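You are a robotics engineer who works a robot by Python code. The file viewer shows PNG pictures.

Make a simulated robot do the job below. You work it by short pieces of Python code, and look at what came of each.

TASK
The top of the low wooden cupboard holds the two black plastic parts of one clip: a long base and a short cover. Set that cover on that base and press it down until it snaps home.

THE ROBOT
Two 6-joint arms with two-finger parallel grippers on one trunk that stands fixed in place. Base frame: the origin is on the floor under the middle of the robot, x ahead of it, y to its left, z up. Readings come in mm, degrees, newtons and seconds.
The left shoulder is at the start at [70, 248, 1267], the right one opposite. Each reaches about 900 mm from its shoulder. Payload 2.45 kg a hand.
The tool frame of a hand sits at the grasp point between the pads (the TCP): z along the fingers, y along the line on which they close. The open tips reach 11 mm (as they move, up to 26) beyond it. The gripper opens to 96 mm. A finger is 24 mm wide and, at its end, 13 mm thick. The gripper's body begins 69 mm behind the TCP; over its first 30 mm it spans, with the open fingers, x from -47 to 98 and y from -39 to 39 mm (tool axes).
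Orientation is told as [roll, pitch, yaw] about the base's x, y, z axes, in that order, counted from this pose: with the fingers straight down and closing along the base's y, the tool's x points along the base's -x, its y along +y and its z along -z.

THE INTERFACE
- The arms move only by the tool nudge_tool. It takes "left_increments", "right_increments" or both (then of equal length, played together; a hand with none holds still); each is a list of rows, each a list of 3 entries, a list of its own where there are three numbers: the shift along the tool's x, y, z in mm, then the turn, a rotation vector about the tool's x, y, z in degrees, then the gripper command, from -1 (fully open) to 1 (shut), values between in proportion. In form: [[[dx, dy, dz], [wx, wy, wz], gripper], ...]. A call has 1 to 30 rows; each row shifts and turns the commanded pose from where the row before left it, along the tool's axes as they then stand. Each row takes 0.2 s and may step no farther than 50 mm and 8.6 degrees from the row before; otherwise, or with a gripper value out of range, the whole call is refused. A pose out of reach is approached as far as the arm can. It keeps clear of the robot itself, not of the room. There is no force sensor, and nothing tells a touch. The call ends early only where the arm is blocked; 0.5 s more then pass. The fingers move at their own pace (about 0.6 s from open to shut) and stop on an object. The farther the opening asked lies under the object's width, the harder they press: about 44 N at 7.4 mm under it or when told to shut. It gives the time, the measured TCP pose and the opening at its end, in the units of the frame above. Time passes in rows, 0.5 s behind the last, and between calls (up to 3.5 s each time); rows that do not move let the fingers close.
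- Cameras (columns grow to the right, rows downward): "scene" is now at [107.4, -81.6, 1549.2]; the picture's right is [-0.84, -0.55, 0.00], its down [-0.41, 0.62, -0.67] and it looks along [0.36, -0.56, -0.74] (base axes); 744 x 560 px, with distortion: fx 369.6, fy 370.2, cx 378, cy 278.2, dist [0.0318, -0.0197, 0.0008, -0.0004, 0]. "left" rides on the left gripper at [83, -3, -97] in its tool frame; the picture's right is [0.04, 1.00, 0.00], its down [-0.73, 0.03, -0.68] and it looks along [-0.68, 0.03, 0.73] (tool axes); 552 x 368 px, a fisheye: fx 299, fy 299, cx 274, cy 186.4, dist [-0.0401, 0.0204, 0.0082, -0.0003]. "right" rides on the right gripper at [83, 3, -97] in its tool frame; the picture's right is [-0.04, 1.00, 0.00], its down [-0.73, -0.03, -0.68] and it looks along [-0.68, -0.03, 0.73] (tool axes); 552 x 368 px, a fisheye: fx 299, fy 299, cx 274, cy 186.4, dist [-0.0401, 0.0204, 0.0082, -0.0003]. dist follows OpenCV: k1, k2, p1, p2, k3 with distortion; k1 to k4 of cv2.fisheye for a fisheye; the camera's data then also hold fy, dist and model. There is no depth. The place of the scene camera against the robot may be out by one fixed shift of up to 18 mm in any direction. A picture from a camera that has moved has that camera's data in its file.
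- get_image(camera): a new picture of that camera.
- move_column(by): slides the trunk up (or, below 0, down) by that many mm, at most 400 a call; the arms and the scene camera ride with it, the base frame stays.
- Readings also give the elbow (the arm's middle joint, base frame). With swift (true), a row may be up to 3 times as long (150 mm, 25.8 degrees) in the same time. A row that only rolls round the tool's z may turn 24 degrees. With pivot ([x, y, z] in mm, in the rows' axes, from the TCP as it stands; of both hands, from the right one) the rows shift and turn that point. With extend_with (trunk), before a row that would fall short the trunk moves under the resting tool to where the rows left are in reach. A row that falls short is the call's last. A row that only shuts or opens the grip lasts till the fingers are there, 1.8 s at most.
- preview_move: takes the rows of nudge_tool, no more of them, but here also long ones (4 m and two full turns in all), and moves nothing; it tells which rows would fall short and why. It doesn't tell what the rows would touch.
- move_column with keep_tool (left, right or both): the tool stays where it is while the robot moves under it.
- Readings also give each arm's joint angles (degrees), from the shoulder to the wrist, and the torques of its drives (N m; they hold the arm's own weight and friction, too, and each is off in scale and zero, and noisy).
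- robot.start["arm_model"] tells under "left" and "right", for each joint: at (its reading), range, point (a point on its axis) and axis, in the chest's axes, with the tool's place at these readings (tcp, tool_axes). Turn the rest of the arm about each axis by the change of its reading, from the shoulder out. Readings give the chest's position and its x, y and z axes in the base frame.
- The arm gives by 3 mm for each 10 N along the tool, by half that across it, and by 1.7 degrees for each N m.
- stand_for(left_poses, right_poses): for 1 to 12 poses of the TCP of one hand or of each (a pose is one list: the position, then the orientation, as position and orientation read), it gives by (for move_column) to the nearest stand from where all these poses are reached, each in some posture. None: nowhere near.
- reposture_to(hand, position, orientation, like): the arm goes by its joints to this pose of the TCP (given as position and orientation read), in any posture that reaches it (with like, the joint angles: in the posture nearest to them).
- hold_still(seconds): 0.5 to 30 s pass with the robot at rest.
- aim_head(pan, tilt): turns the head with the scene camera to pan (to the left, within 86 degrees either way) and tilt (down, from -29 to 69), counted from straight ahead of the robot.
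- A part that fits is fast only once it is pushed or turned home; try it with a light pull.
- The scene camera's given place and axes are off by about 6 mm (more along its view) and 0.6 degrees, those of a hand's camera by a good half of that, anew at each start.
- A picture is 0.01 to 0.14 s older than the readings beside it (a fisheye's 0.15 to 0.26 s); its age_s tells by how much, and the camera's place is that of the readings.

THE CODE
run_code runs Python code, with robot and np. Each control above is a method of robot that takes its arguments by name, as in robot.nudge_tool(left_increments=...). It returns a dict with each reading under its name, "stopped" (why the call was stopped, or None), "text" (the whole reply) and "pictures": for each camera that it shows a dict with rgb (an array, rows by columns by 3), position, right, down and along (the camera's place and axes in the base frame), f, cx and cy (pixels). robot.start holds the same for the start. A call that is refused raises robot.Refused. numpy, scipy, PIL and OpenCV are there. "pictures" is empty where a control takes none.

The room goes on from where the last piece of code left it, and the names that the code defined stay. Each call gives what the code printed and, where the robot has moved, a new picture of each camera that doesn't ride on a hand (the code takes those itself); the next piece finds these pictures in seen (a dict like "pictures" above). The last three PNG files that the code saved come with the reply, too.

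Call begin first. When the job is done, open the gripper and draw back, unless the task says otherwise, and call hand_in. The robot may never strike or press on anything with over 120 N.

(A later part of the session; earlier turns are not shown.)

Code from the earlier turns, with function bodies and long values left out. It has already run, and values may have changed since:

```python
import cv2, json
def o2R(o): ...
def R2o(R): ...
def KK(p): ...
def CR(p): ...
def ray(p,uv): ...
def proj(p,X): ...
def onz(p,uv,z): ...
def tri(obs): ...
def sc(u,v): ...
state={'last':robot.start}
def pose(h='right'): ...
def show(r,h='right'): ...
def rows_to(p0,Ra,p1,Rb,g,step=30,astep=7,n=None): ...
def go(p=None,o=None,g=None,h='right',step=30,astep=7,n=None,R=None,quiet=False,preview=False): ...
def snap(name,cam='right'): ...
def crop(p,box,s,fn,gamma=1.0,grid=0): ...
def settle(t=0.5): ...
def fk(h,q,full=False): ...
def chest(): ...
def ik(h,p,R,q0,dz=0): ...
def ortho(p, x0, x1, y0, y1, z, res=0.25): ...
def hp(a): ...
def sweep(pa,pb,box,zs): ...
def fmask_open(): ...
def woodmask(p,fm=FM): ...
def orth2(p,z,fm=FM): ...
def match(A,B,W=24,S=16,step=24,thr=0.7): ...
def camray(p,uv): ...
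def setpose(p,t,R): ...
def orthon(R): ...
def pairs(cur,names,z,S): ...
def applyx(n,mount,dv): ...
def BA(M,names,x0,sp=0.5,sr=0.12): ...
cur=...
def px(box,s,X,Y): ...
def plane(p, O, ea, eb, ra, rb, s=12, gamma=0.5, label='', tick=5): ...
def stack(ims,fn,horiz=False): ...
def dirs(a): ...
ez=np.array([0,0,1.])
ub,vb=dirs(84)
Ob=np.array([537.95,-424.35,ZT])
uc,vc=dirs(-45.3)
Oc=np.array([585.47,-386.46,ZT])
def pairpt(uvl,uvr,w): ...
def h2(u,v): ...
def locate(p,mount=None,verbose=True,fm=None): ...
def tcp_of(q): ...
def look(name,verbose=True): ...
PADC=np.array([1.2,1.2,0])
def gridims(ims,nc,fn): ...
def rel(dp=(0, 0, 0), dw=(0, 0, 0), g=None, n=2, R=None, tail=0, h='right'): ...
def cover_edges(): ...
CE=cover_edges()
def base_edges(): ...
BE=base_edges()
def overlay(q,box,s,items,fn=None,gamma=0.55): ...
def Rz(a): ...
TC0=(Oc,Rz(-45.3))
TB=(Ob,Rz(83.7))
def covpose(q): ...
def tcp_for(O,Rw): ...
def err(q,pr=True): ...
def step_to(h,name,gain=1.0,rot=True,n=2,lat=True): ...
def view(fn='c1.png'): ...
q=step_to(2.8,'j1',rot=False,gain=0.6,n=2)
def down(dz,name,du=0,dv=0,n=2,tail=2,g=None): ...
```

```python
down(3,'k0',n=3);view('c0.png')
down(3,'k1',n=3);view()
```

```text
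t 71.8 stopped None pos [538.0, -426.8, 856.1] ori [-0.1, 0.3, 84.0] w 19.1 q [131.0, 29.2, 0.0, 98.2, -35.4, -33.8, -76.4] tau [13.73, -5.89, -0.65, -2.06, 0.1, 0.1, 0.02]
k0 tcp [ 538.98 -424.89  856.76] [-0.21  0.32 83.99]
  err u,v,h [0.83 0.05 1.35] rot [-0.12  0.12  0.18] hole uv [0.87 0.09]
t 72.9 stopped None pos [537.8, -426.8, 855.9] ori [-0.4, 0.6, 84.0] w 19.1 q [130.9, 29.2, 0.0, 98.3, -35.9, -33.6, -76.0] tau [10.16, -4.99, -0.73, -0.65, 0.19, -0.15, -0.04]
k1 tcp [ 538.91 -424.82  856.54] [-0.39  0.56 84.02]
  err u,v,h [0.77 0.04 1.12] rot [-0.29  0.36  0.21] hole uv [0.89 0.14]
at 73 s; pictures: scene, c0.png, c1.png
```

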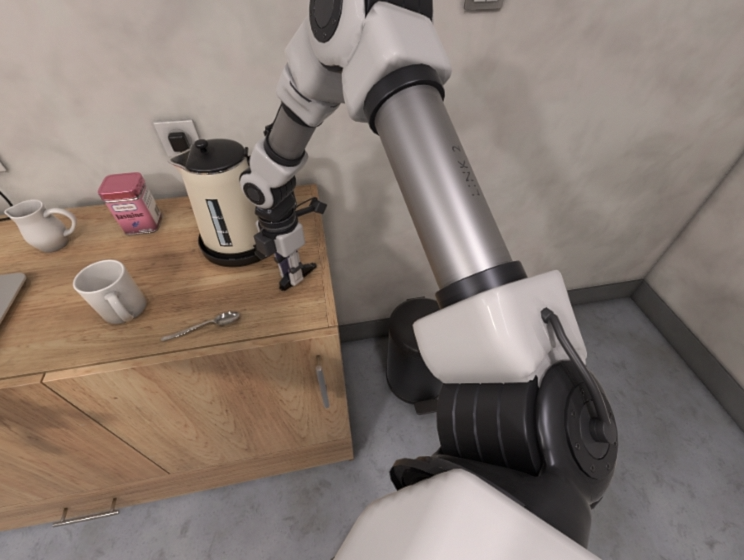

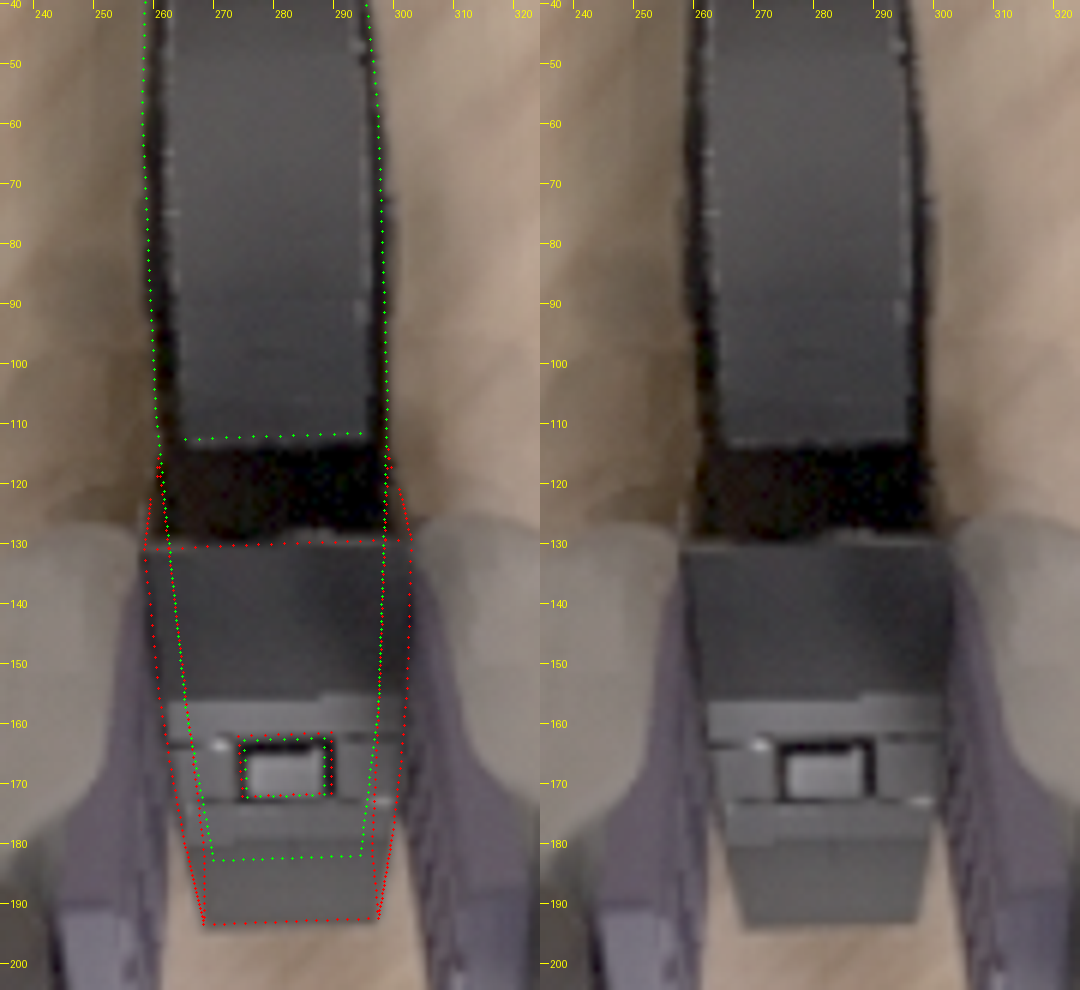

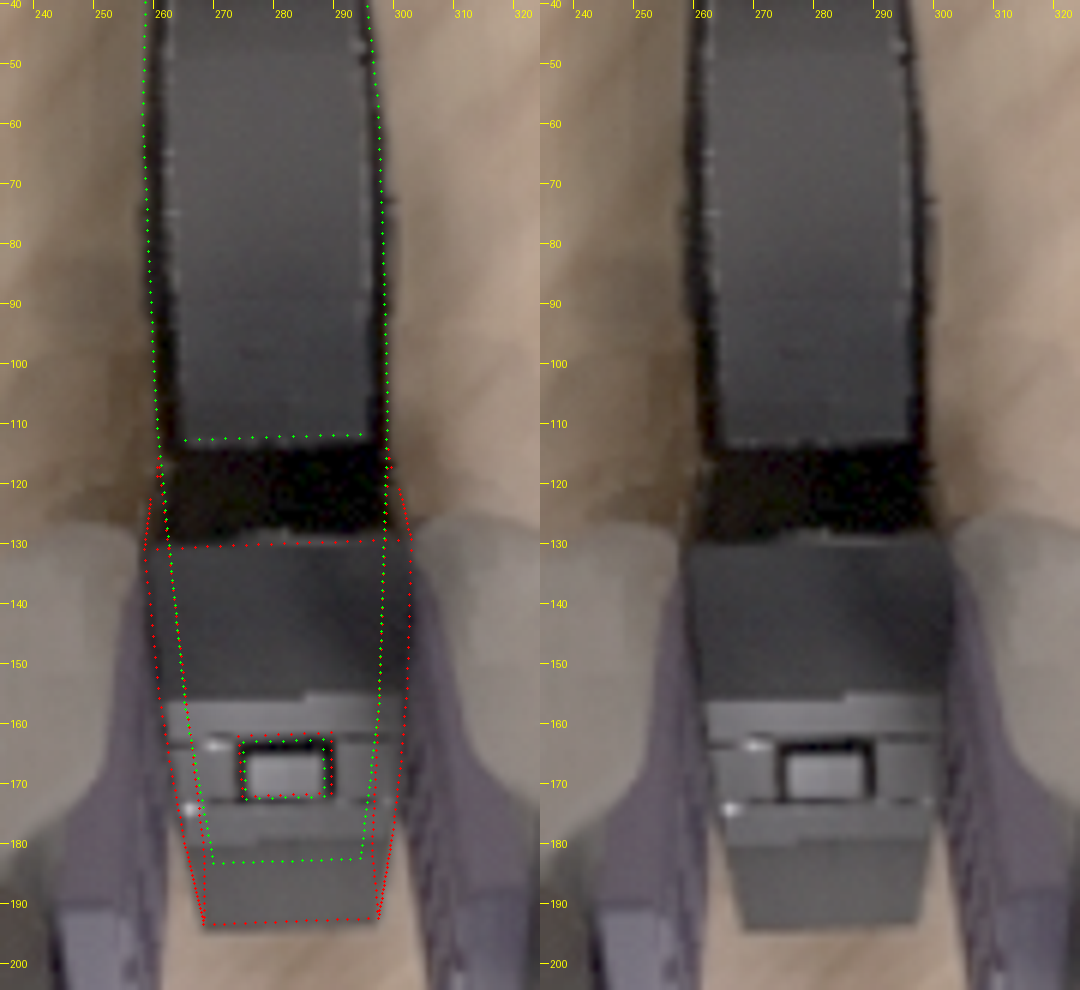

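```python
down(3,'k2',n=3);view('c0.png')
down(3,'k3',n=3);view()
```

```text
t 74.1 stopped None pos [538.0, -426.2, 855.6] ori [-0.4, 0.8, 84.0] w 19.1 q [130.6, 29.0, 0.0, 97.9, -35.9, -33.6, -75.9] tau [7.08, -4.1, -0.69, 0.34, 0.29, 0.15, -0.08]
k2 tcp [ 539.17 -424.97  856.12] [-0.28  0.84 84.  ]
  err u,v,h [ 0.51 -0.18  0.7 ] rot [-0.19  0.63  0.19] hole uv [ 0.72 -0.12]
t 76.9 stopped None pos [538.2, -424.9, 854.2] ori [-0.4, 0.9, 84.0] w 19.1 q [130.3, 28.8, 0.0, 97.8, -35.9, -33.4, -75.8] tau [6.89, -3.08, -0.62, 0.35, 0.32, 0.34, -0.09]
k3 tcp [ 539.58 -424.77  854.38] [-0.4   1.06 83.96]
  err u,v,h [ 0.65 -0.62 -1.05] rot [-0.3   0.85  0.16] hole uv [ 0.93 -0.53]
at 77 s; pictures: scene, c0.png, c1.png
```

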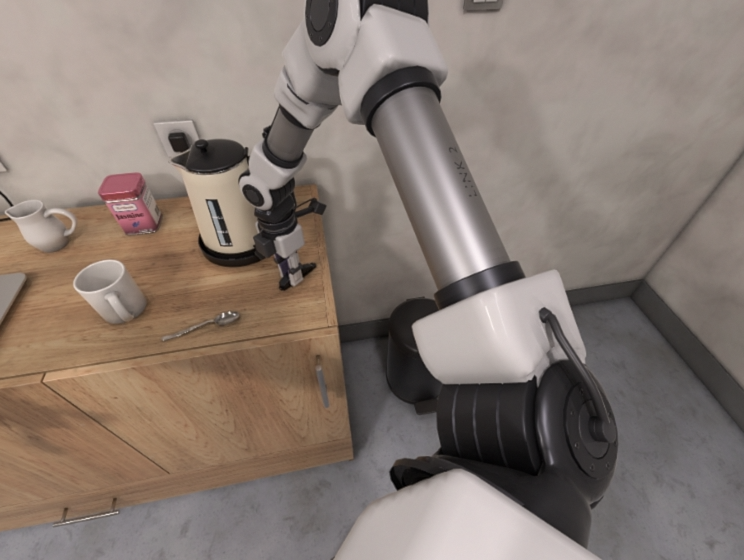

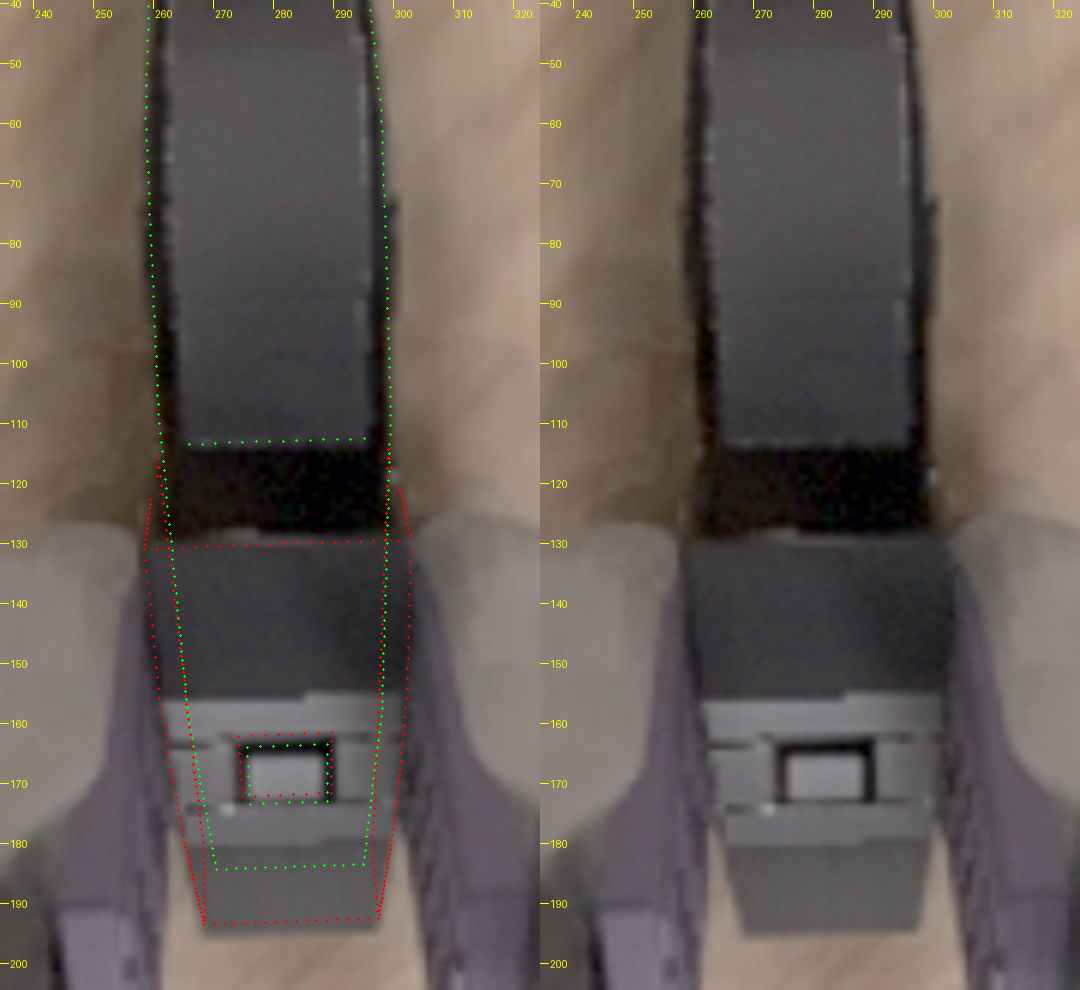

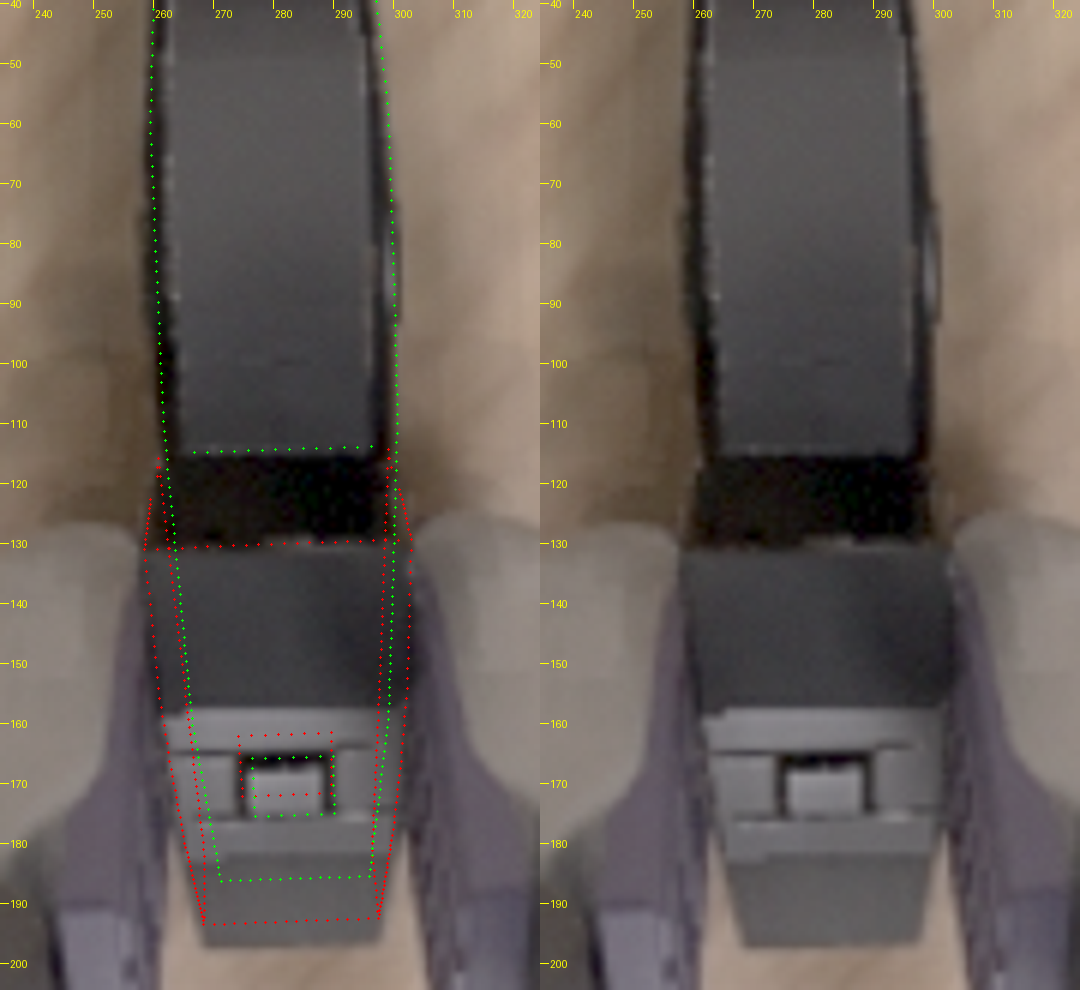

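```python
down(-11,'l0',n=5);view('c0.png')
down(-5,'l1',n=3);view()
```

```text
t 80.2 stopped None pos [537.3, -427.0, 854.1] ori [-0.1, 0.4, 84.1] w 19.1 q [131.0, 29.3, 0.0, 98.5, -36.2, -33.4, -75.8] tau [17.42, -6.13, -0.66, -2.96, 0.27, -0.17, 0.01]
l0 tcp [ 539.09 -425.5   854.41] [-0.24  0.52 84.11]
  err u,v,h [ 0.14 -0.14 -1.  ] rot [-0.14  0.32  0.3 ] hole uv [ 0.24 -0.09]
t 81.3 stopped None pos [538.1, -428.5, 857.6] ori [-0.1, 0.0, 83.9] w 19.1 q [131.5, 29.6, 0.0, 98.5, -35.7, -34.1, -76.4] tau [19.56, -8.02, -0.67, -4.45, 0.11, -0.06, -0.07]
l1 tcp [ 538.58 -426.47  858.01] [-0.11  0.16 84.02]
  err u,v,h [-0.7   0.33  2.61] rot [-0.01 -0.04  0.22] hole uv [-0.72  0.33]
at 81 s; pictures: scene, c0.png, c1.png
```

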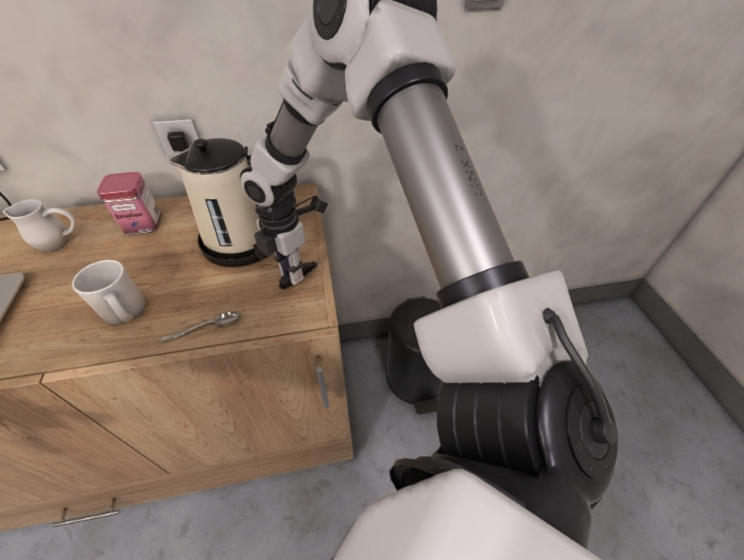

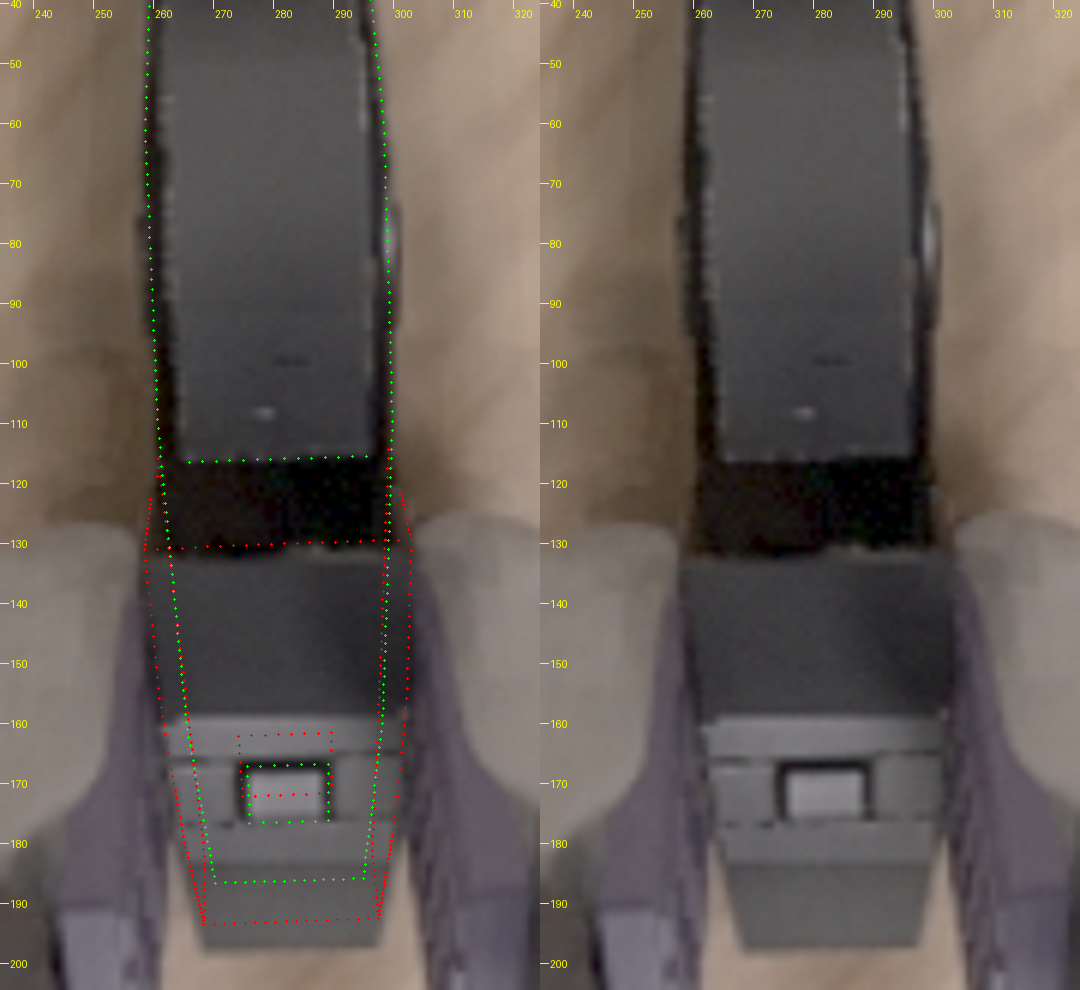

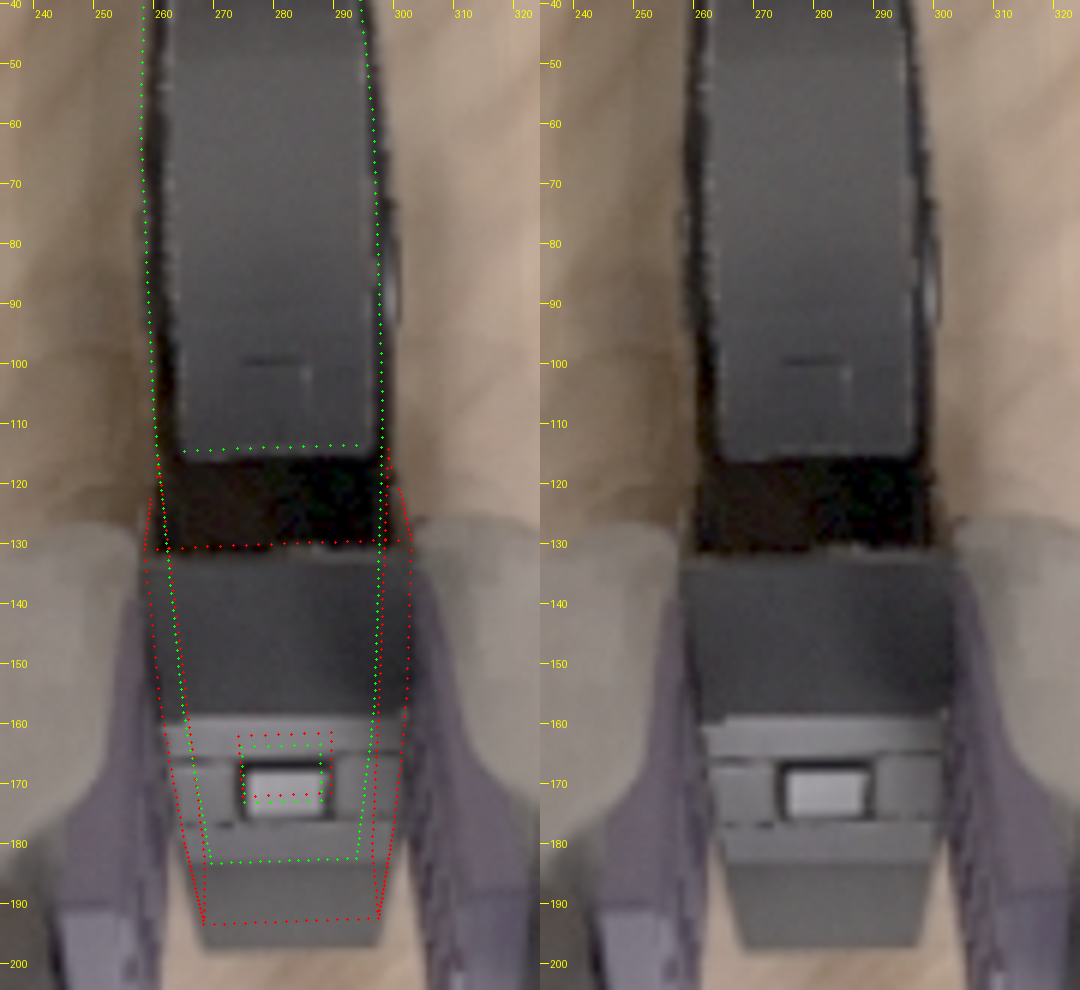

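```python
down(-5,'l2',n=3)
stack([overlay(cur[n],(240,10,320,205),5,[(BE,TB,(0,255,0))]) for n in ['l0','l1','l2']],'c0.png',True)
e,w=err(cur['l2'],False)
down(e[2]-1.0,'l3',n=4)
e,w=err(cur['l3'],False)
down(e[2]+1.4,'l4',n=3)
```

```text
t 82.4 stopped None pos [538.3, -426.9, 864.0] ori [-0.1, 0.0, 83.9] w 19.1 q [132.2, 29.5, 0.0, 98.5, -35.5, -34.7, -76.4] tau [19.69, -7.35, -0.24, -4.08, 0.1, -0.04, -0.02]
l2 tcp [ 539.33 -425.55  863.2 ] [-0.08  0.18 84.02]
  err u,v,h [ 0.28 -0.3   7.79] rot [ 0.02 -0.02  0.21] hole uv [ 0.27 -0.31]
t 83.7 stopped None pos [538.3, -426.0, 856.7] ori [-0.1, 0.0, 83.9] w 19.1 q [131.3, 29.4, 0.0, 98.3, -35.4, -33.9, -76.5] tau [20.65, -6.95, -0.54, -3.9, 0.14, -0.13, -0.04]
l3 tcp [ 539.69 -425.72  856.37] [-0.08  0.16 84.01]
  err u,v,h [ 0.16 -0.68  0.96] rot [ 0.02 -0.04  0.2 ] hole uv [ 0.15 -0.68]
t 84.8 stopped None pos [537.1, -425.6, 854.0] ori [-0.1, 0.3, 83.9] w 19.1 q [131.0, 29.3, 0.0, 98.5, -35.9, -33.6, -76.0] tau [18.64, -7.4, -0.93, -3.54, 0.11, -0.14, -0.01]
l4 tcp [ 538.58 -425.39  854.86] [-0.14  0.38 84.02]
  err u,v,h [ 0.26  0.43 -0.55] rot [-0.04  0.17  0.22] hole uv [0.32 0.45]
at 85 s; pictures: scene, c0.png
```

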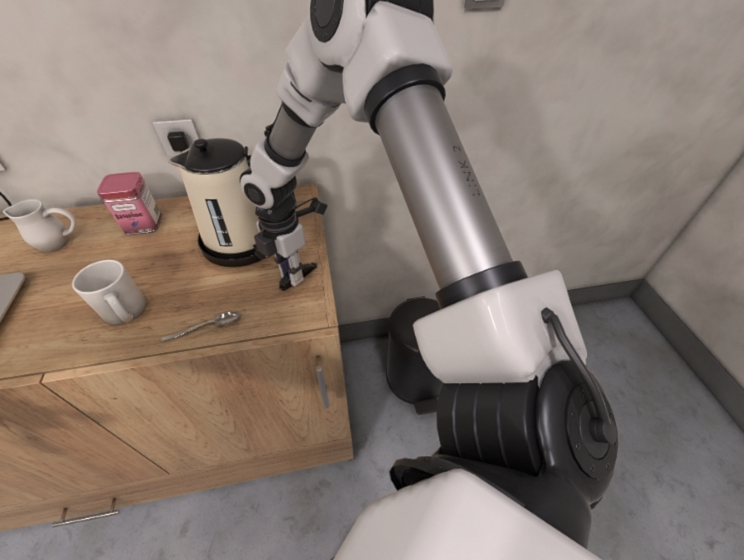

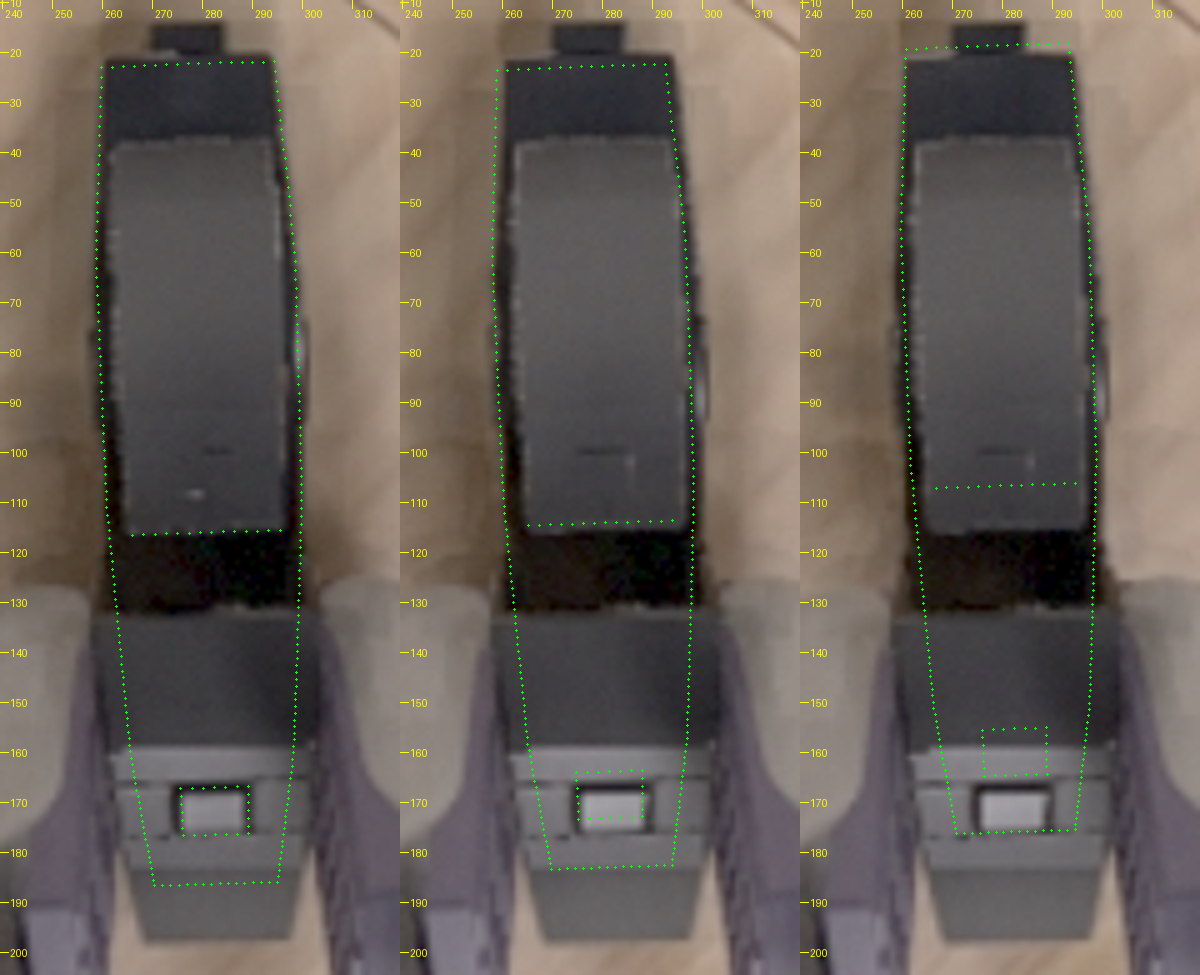

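```python
rel(g=0.3,n=4)
rel((0,0,45),n=5,tail=1)
go([510,-420,895],[0,0,-6.3],step=15,astep=7)
go([488,-415,860],[0,-15,-6.3],g=-1,step=12,astep=4);settle();q=look('m0')
overlay(q,(0,0,552,368),2,[],'c0.png')
stack([plane(q,Ob+vb*9,ub,ez,(-70,40),(-5,35),11,label='m0'),plane(cur['d3'],Ob+vb*9,ub,ez,(-70,40),(-5,35),11,label='before')],'c1.png')
```

```text
t 86.0 stopped None pos [535.9, -425.5, 854.1] ori [0.0, 0.2, 83.9] w 34.1 q [131.0, 29.3, 0.0, 98.6, -36.0, -33.4, -75.9] tau [19.97, -6.98, -0.6, -3.91, 0.07, -0.13, -0.07]
t 87.5 stopped None pos [537.5, -426.0, 899.2] ori [0.0, 0.2, 83.9] w 34.1 q [136.9, 29.5, 0.0, 99.2, -35.2, -38.8, -76.4] tau [18.8, -7.81, -0.32, -4.74, 0.11, -0.11, -0.08]
t 90.5 stopped None pos [510.7, -420.2, 895.5] ori [-0.3, -0.1, -6.5] w 34.1 q [139.6, 32.0, 0.0, 105.6, -42.7, -36.8, 20.8] tau [18.2, -7.85, -0.66, -4.1, 0.18, -0.13, -0.12]
t 91.8 stopped None pos [487.5, -415.8, 858.2] ori [0.4, -14.7, -6.3] w 95.4 q [140.9, 41.2, 0.0, 120.3, -95.9, -24.0, 66.8] tau [15.11, -9.83, -0.76, -2.52, -0.04, 0.14, -0.05]
locate n 269 dv [ 0.96  0.58 -0.07 -0.01  0.03 -0.04] sd [0.02 0.04 0.06 0.01 0.02 0.01]
m0 tcp [ 489.67 -415.9   858.87] [  0.15 -14.76  -6.18]
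at 92 s; pictures: scene, c0.png, c1.png
```

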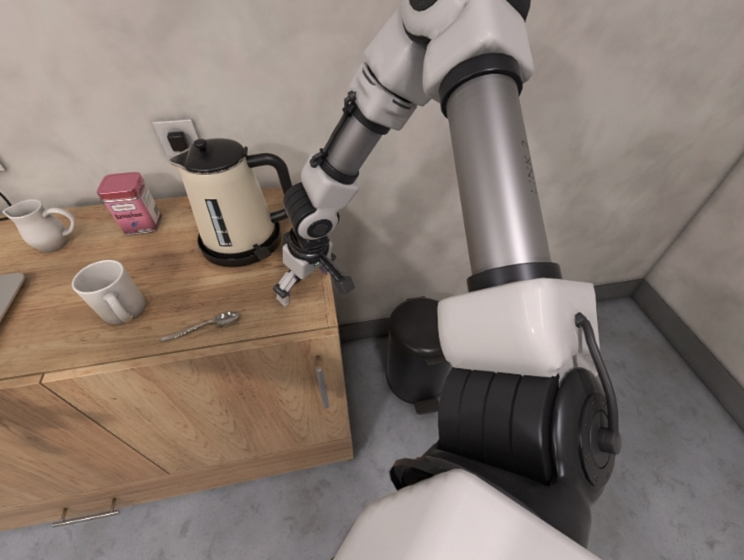

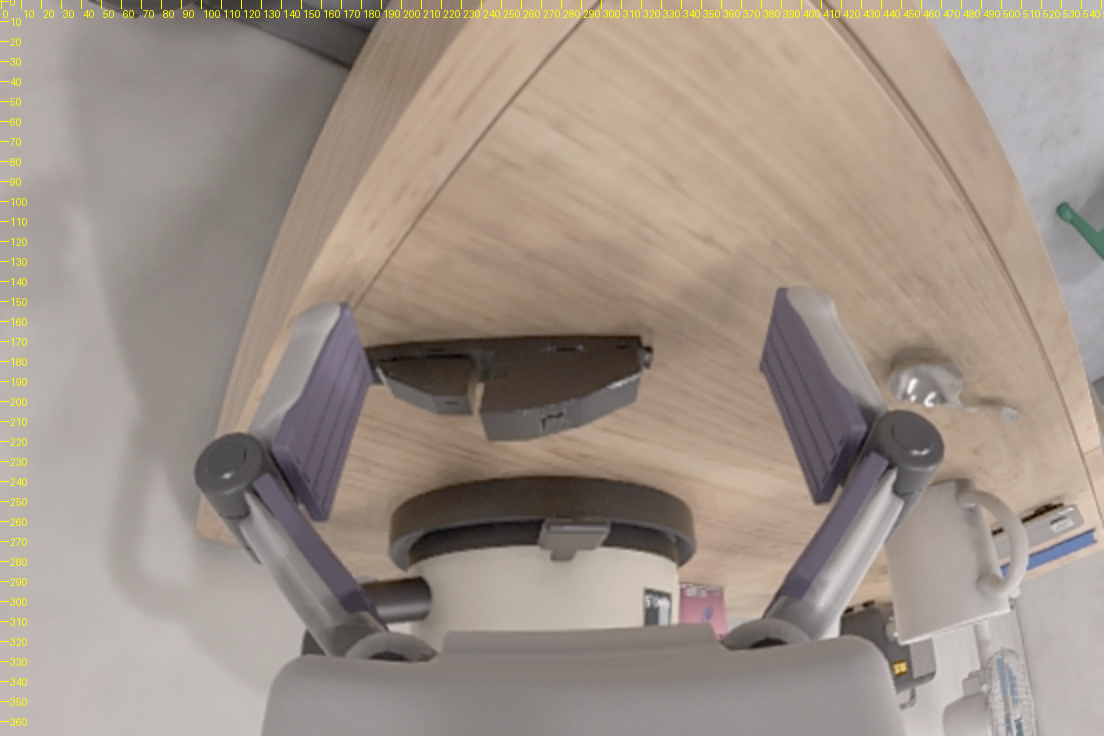

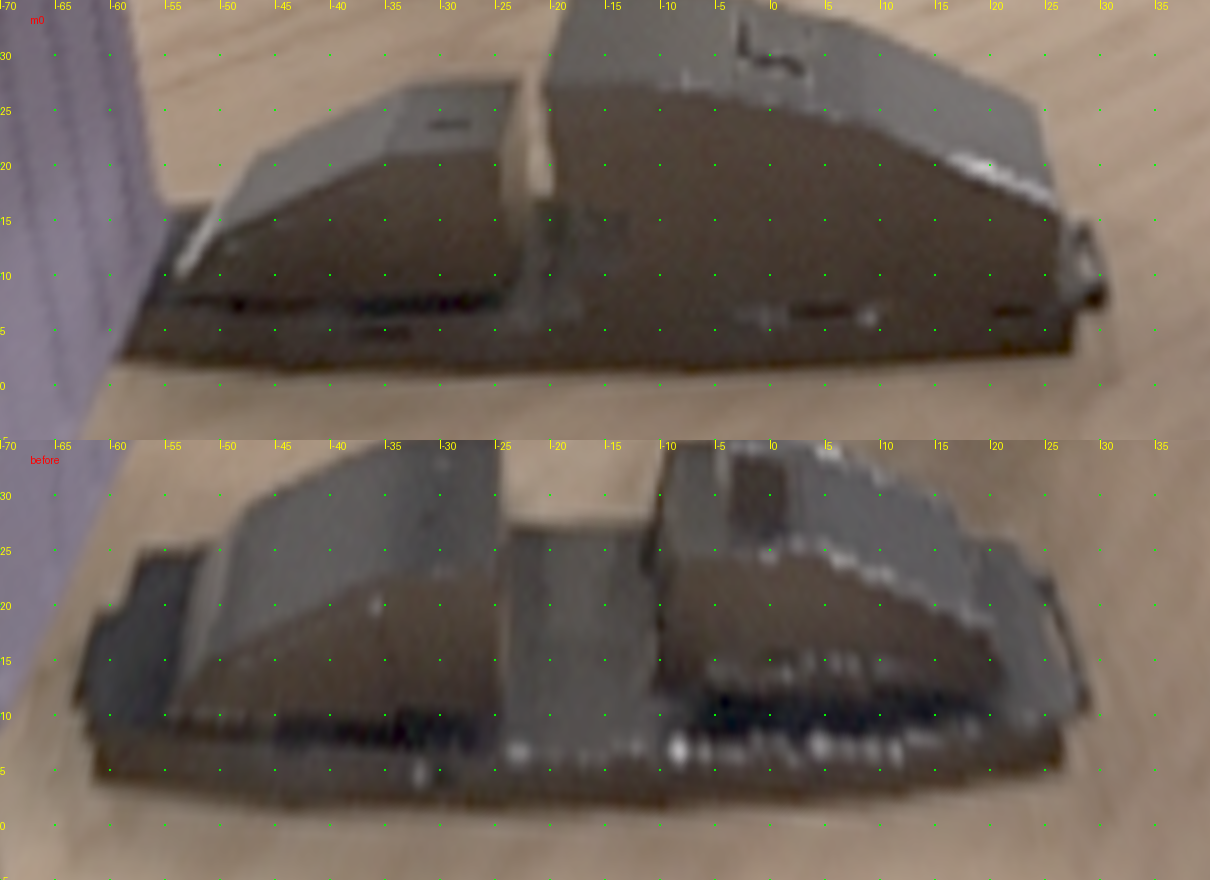

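```python
r=go([515,-425,866],[0,-40,-6.3],step=12,astep=4,preview=True)
print(ik('right',[515,-425,866],o2R([0,-40,-6.3]),state['last']['right_joint angles']))
```

```text
every row is in reach
(array([ 139.03,   50.54,    0.  ,  127.44, -163.39,  -35.87,  120.62]), np.float64(1.883858292930876e-13))
at 92 s; pictures: scene
```

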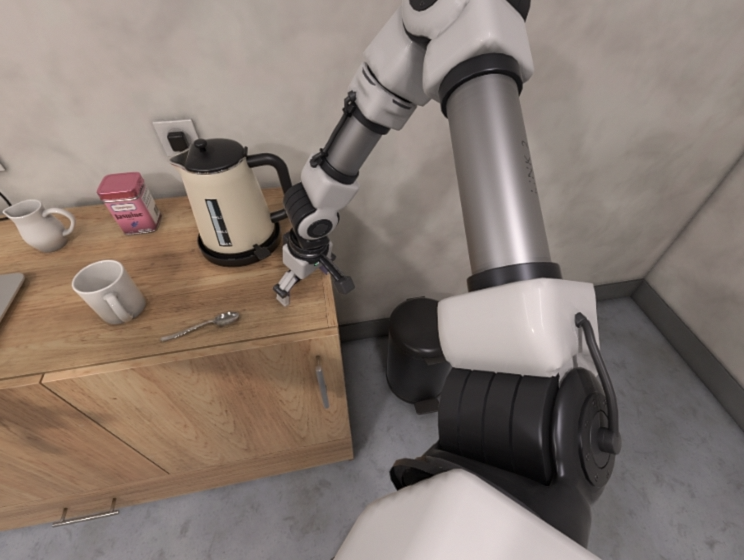

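```python
go([490,-418,874],[0,-34,-6.3],step=12,astep=3)
go([548,-420,874],[0,-34,-6.3],step=12,astep=3);settle();q=look('m1')
overlay(q,(0,0,552,368),2,[],'c0.png')
stack([plane(q,Ob+vb*8.8,ub,ez,(-40,35),(-4,32),16,label='m1',gamma=0.45)],'c1.png')
```

```text
t 94.1 stopped None pos [489.2, -415.8, 875.5] ori [-0.1, -34.4, -6.0] w 95.4 q [145.1, 53.2, 0.0, 131.6, -147.2, -36.3, 105.3] tau [13.1, -11.25, -0.59, -0.81, -0.27, -0.31, -0.05]
t 95.5 stopped None pos [548.9, -420.8, 874.2] ori [0.2, -34.1, -6.7] w 95.4 q [138.4, 40.2, 0.0, 120.4, -150.0, -24.7, 118.0] tau [16.49, -8.87, -0.56, -2.24, -0.17, -0.41, -0.03]
locate n 419 dv [ 0.04  0.77 -0.22 -0.17  0.03 -0.04] sd [0.02 0.04 0.03 0.01 0.01 0.01]
m1 tcp [ 550.07 -420.9   873.91] [ -0.11 -34.04  -6.64]
at 96 s; pictures: scene, c0.png, c1.png
```

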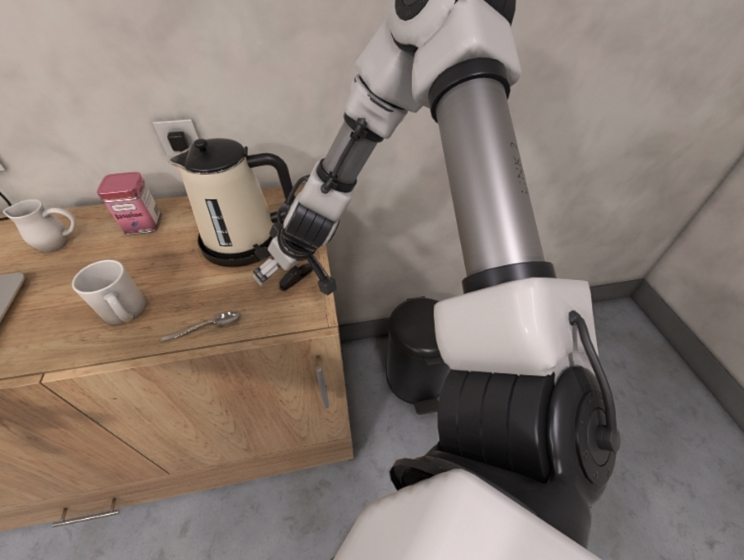

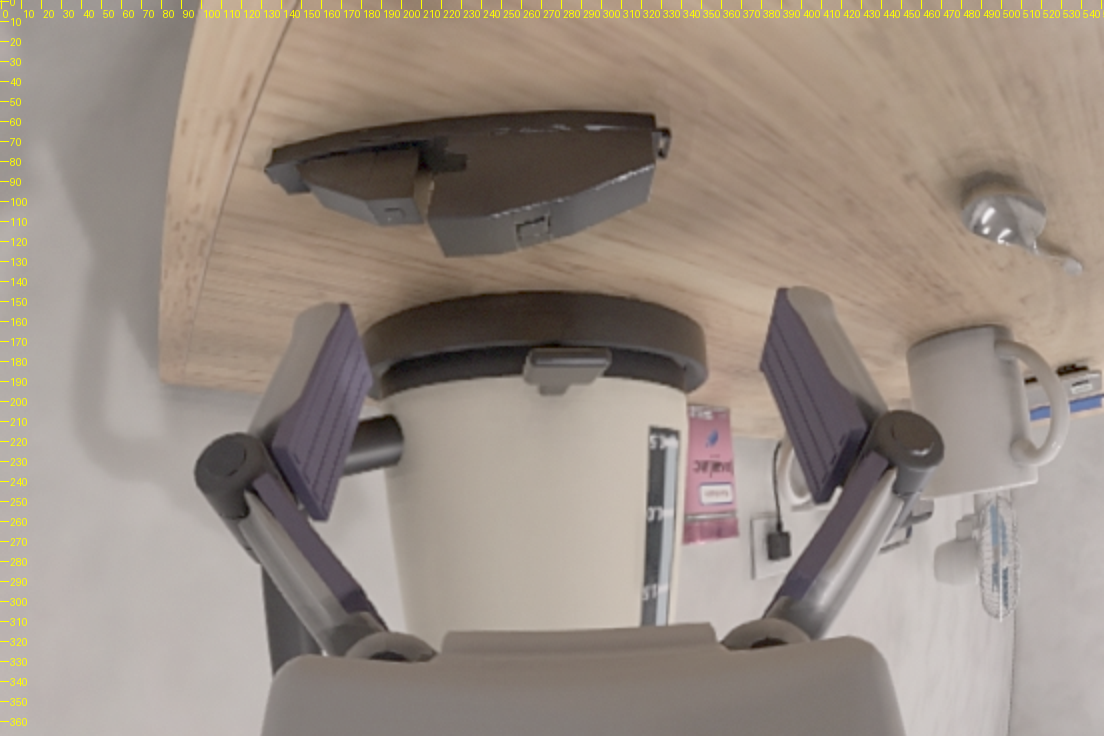

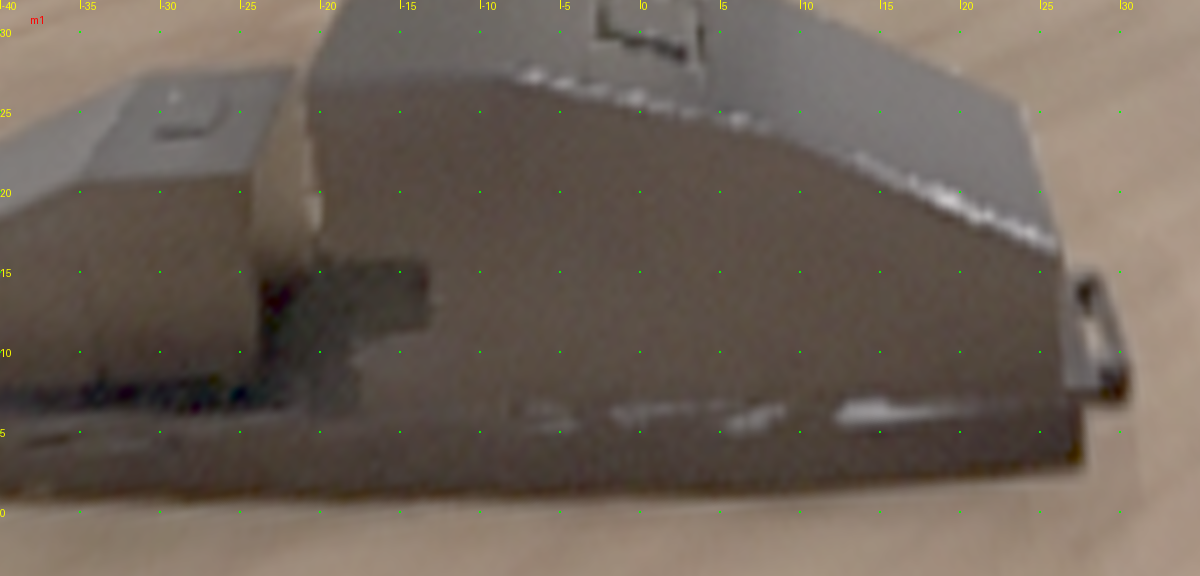

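```python
def edge_pos(q,O,e_along,e_norm,ra,rn,step=0.05):
    A=np.arange(ra[0],ra[1],0.25);N=np.arange(rn[0],rn[1],step);AA,NN=np.meshgrid(A,N)
    X=O+AA[...,None]*e_along+NN[...,None]*e_norm;uv=proj(q,X.reshape(-1,3)).reshape(*AA.shape,2).astype(np.float32)
    g=cv2.remap(q['rgb'][...,0].astype(np.float32),uv[...,0],uv[...,1],cv2.INTER_CUBIC).mean(1)
    d=np.abs(np.gradient(cv2.GaussianBlur(g[:,None],(0,0),5).ravel()));return N[d.argmax()]
ub,vb=dirs(83.7)
rowsA=[];rhs=[]
for n in ['a1','a2','a3','b1','b2','d3','d1','d2','c2','i0','i1','i2']:
    q=cur[n];c=TB[1].T@(q['position']-Ob)
    v=edge_pos(q,Ob+ez*6,ub,vb,(-21,-14),(-12.5,-6))
    t=(c[1]-v)/(c[2]-6);print(n,c,round(v,2),round(t,2))
    if t>0.2: rowsA.append([1,-t]);rhs.append(v)
s=np.linalg.lstsq(np.array(rowsA),np.array(rhs),rcond=None)[0];print('far edge v',s[0],'z',6+s[1],np.array(rowsA)@s-rhs)
go([545,-420,885],[0,-17,-6.3],step=12,astep=3);settle();look('m2')
go([560,-420,885],[0,0,-6.3],step=12,astep=3);settle();look('m3')
rowsA=[];rhs=[]
for n in ['m0','m1','m2','m3']:
    q=cur[n];c=TB[1].T@(q['position']-Ob)
    v=edge_pos(q,Ob+ez*26.7,ub,vb,(-18,-10),(-12.5,-6))
    t=(c[1]-v)/(c[2]-26.7);print(n,c,round(v,2),round(t,2));rowsA.append([1,-t]);rhs.append(v)
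s=np.linalg.lstsq(np.array(rowsA),np.array(rhs),rcond=None)[0];print('cover far edge now v',s[0],'z',26.7+s[1],np.array(rowsA)@s-rhs)
rowsA=[];rhs=[]
for n in ['a1','a2','a3','b1','b2','d3','d1','d2']:
    q=cur[n];c=TC0[1].T@(q['position']-Oc)
    v=edge_pos(q,Oc+ez*20,uc,vc,(-18,-10),(6,12.5))
    t=(c[1]-v)/(c[2]-20);rowsA.append([1,-t]);rhs.append(v)
s=np.linalg.lstsq(np.array(rowsA),np.array(rhs),rcond=None)[0];print('cover far edge on table v',s[0],'z',20+s[1],np.array(rowsA)@s-rhs)
overlay(cur['m3'],(130,40,340,150),6,[],'c0.png')
```

```text
a1 [-15.11 134.43 177.16] -9.65 0.84
a2 [  4.24  91.33 175.98] -9.8 0.59
a3 [  6.05  89.93 167.58] -9.5 0.62
b1 [  1.07 132.51 152.8 ] -9.95 0.97
b2 [  5.64  79.77 156.86] -9.6 0.59
d3 [-17.86 113.09 148.96] -9.95 0.86
d1 [-43.58  66.1  156.38] -9.55 0.5
d2 [-93.8   46.57 156.  ] -9.45 0.37
c2 [ 94.11  13.34 158.46] -9.1 0.15
i0 [-84.62  -0.86 172.62] -9.3 0.05
i1 [-85.72  -1.75 158.67] -9.25 0.05
i2 [-86.27  -1.03 154.52] -9.3 0.06
far edge v -9.157362046670848 z 6.7830840412040185 [-0.17  0.18 -0.14  0.03 -0.02  0.12 -0.    0.  ]
t 98.1 stopped None pos [545.5, -421.3, 886.0] ori [-0.1, -16.9, -6.1] w 95.4 q [139.7, 34.2, 0.0, 111.0, -73.7, -20.1, 48.4] tau [18.15, -8.36, -1.23, -3.01, -0.04, 0.08, 0.03]
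locate n 365 dv [ 0.4  -1.88 -0.35 -0.11  0.   -0.  ] sd [0.03 0.05 0.05 0.01 0.02 0.01]
m2 tcp [ 545.5  -421.04  885.61] [ -0.13 -16.89  -6.13]
t 100.3 stopped None pos [558.5, -420.1, 882.5] ori [-0.2, 0.3, -6.2] w 95.4 q [132.3, 26.4, 0.0, 94.4, -29.0, -38.4, 9.4] tau [20.19, -7.31, -0.74, -4.69, 0.17, -0.09, -0.07]
locate n 343 dv [-0.53  0.4  -0.53 -0.01  0.08 -0.01] sd [0.06 0.06 0.05 0.02 0.02 0.01]
m3 tcp [ 559.   -419.79  882.93] [-0.04  0.24 -6.19]
m0 [  3.38 156.32 109.62] -11.2 2.02
m1 [  6.46 113.69  85.13] -11.15 2.14
m2 [  4.8  102.89 132.31] -9.65 1.07
m3 [  7.52  64.52 159.  ] -9.5 0.56
cover far edge now v -8.660560589315024 z 27.886102804986475 [ 0.14 -0.04 -0.27  0.18]
cover far edge on table v 8.726467670157456 z 21.068434327427678 [ 0.11 -0.07 -0.04  0.16 -0.02  0.21  0.02 -0.36]
at 101 s; pictures: scene, c0.png
```

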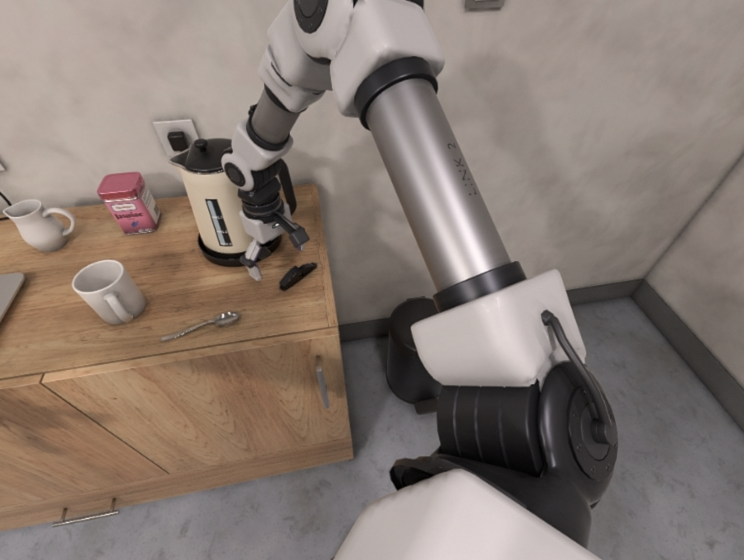

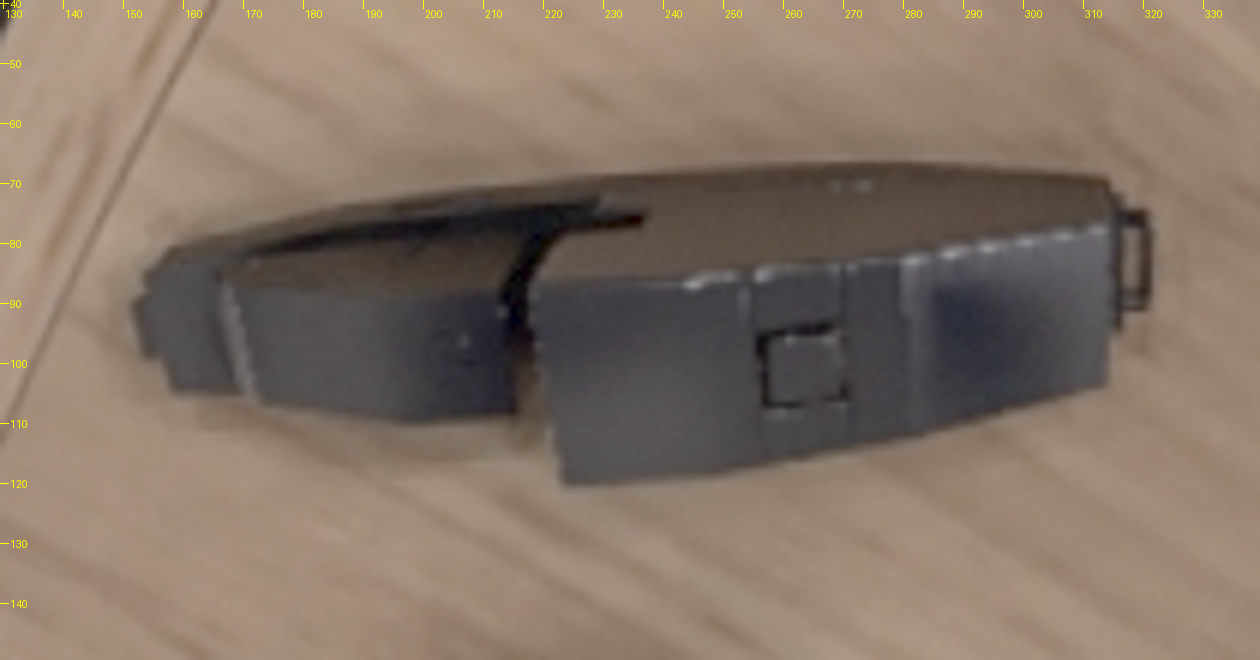

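```python
Rq=o2R([0,0,-6.3]);Pq=Ob-11.3*ub+0.4*vb-Rq@PADC;Pq[2]=872.5;print(Pq)
go(Pq+[0,0,20],R=Rq,step=10)
rel(g=1,n=5);q=look('n0')
P,R=tcp_of(q);rel(Pq+[0,0,5]-P,n=4,tail=2);q=look('n1');state['q']='n1'
P,R=tcp_of(q);print(P-Pq)
overlay(q,(170,60,390,240),5,[],'c0.png')
```

```text
[ 537.37 -436.86  872.5 ]
t 101.7 stopped None pos [538.7, -437.0, 892.5] ori [0.5, -0.5, -6.2] w 95.4 q [136.2, 31.4, 0.0, 98.1, -35.7, -38.8, 12.4] tau [18.02, -9.04, -0.77, -4.57, 0.16, -0.12, -0.03]
t 103.5 stopped None pos [538.9, -435.9, 891.8] ori [0.1, -0.2, -6.3] w 0.0 q [136.1, 31.1, 0.0, 98.1, -36.0, -38.8, 13.0] tau [19.17, -8.16, -0.45, -4.07, 0.14, -0.12, -0.05]
locate n 454 dv [-0.05  0.23  0.7  -0.02 -0.   -0.  ] sd [0.05 0.04 0.05 0.01 0.02 0.01]
n0 tcp [ 538.81 -436.26  892.26] [ 0.12 -0.25 -6.31]
t 104.8 stopped None pos [535.8, -436.1, 879.5] ori [0.1, -0.2, -6.3] w 0.0 q [134.7, 31.3, 0.0, 98.6, -37.0, -37.1, 13.7] tau [20.02, -7.35, -0.75, -3.88, 0.13, -0.11, -0.04]
locate n 486 dv [ 0.1  -0.32 -0.55 -0.02 -0.04  0.01] sd [0.04 0.04 0.04 0.01 0.02 0.01]
n1 tcp [ 536.08 -436.3   878.86] [ 0.12 -0.21 -6.31]
[-1.29  0.56  6.36]
at 105 s; pictures: scene, c0.png
```

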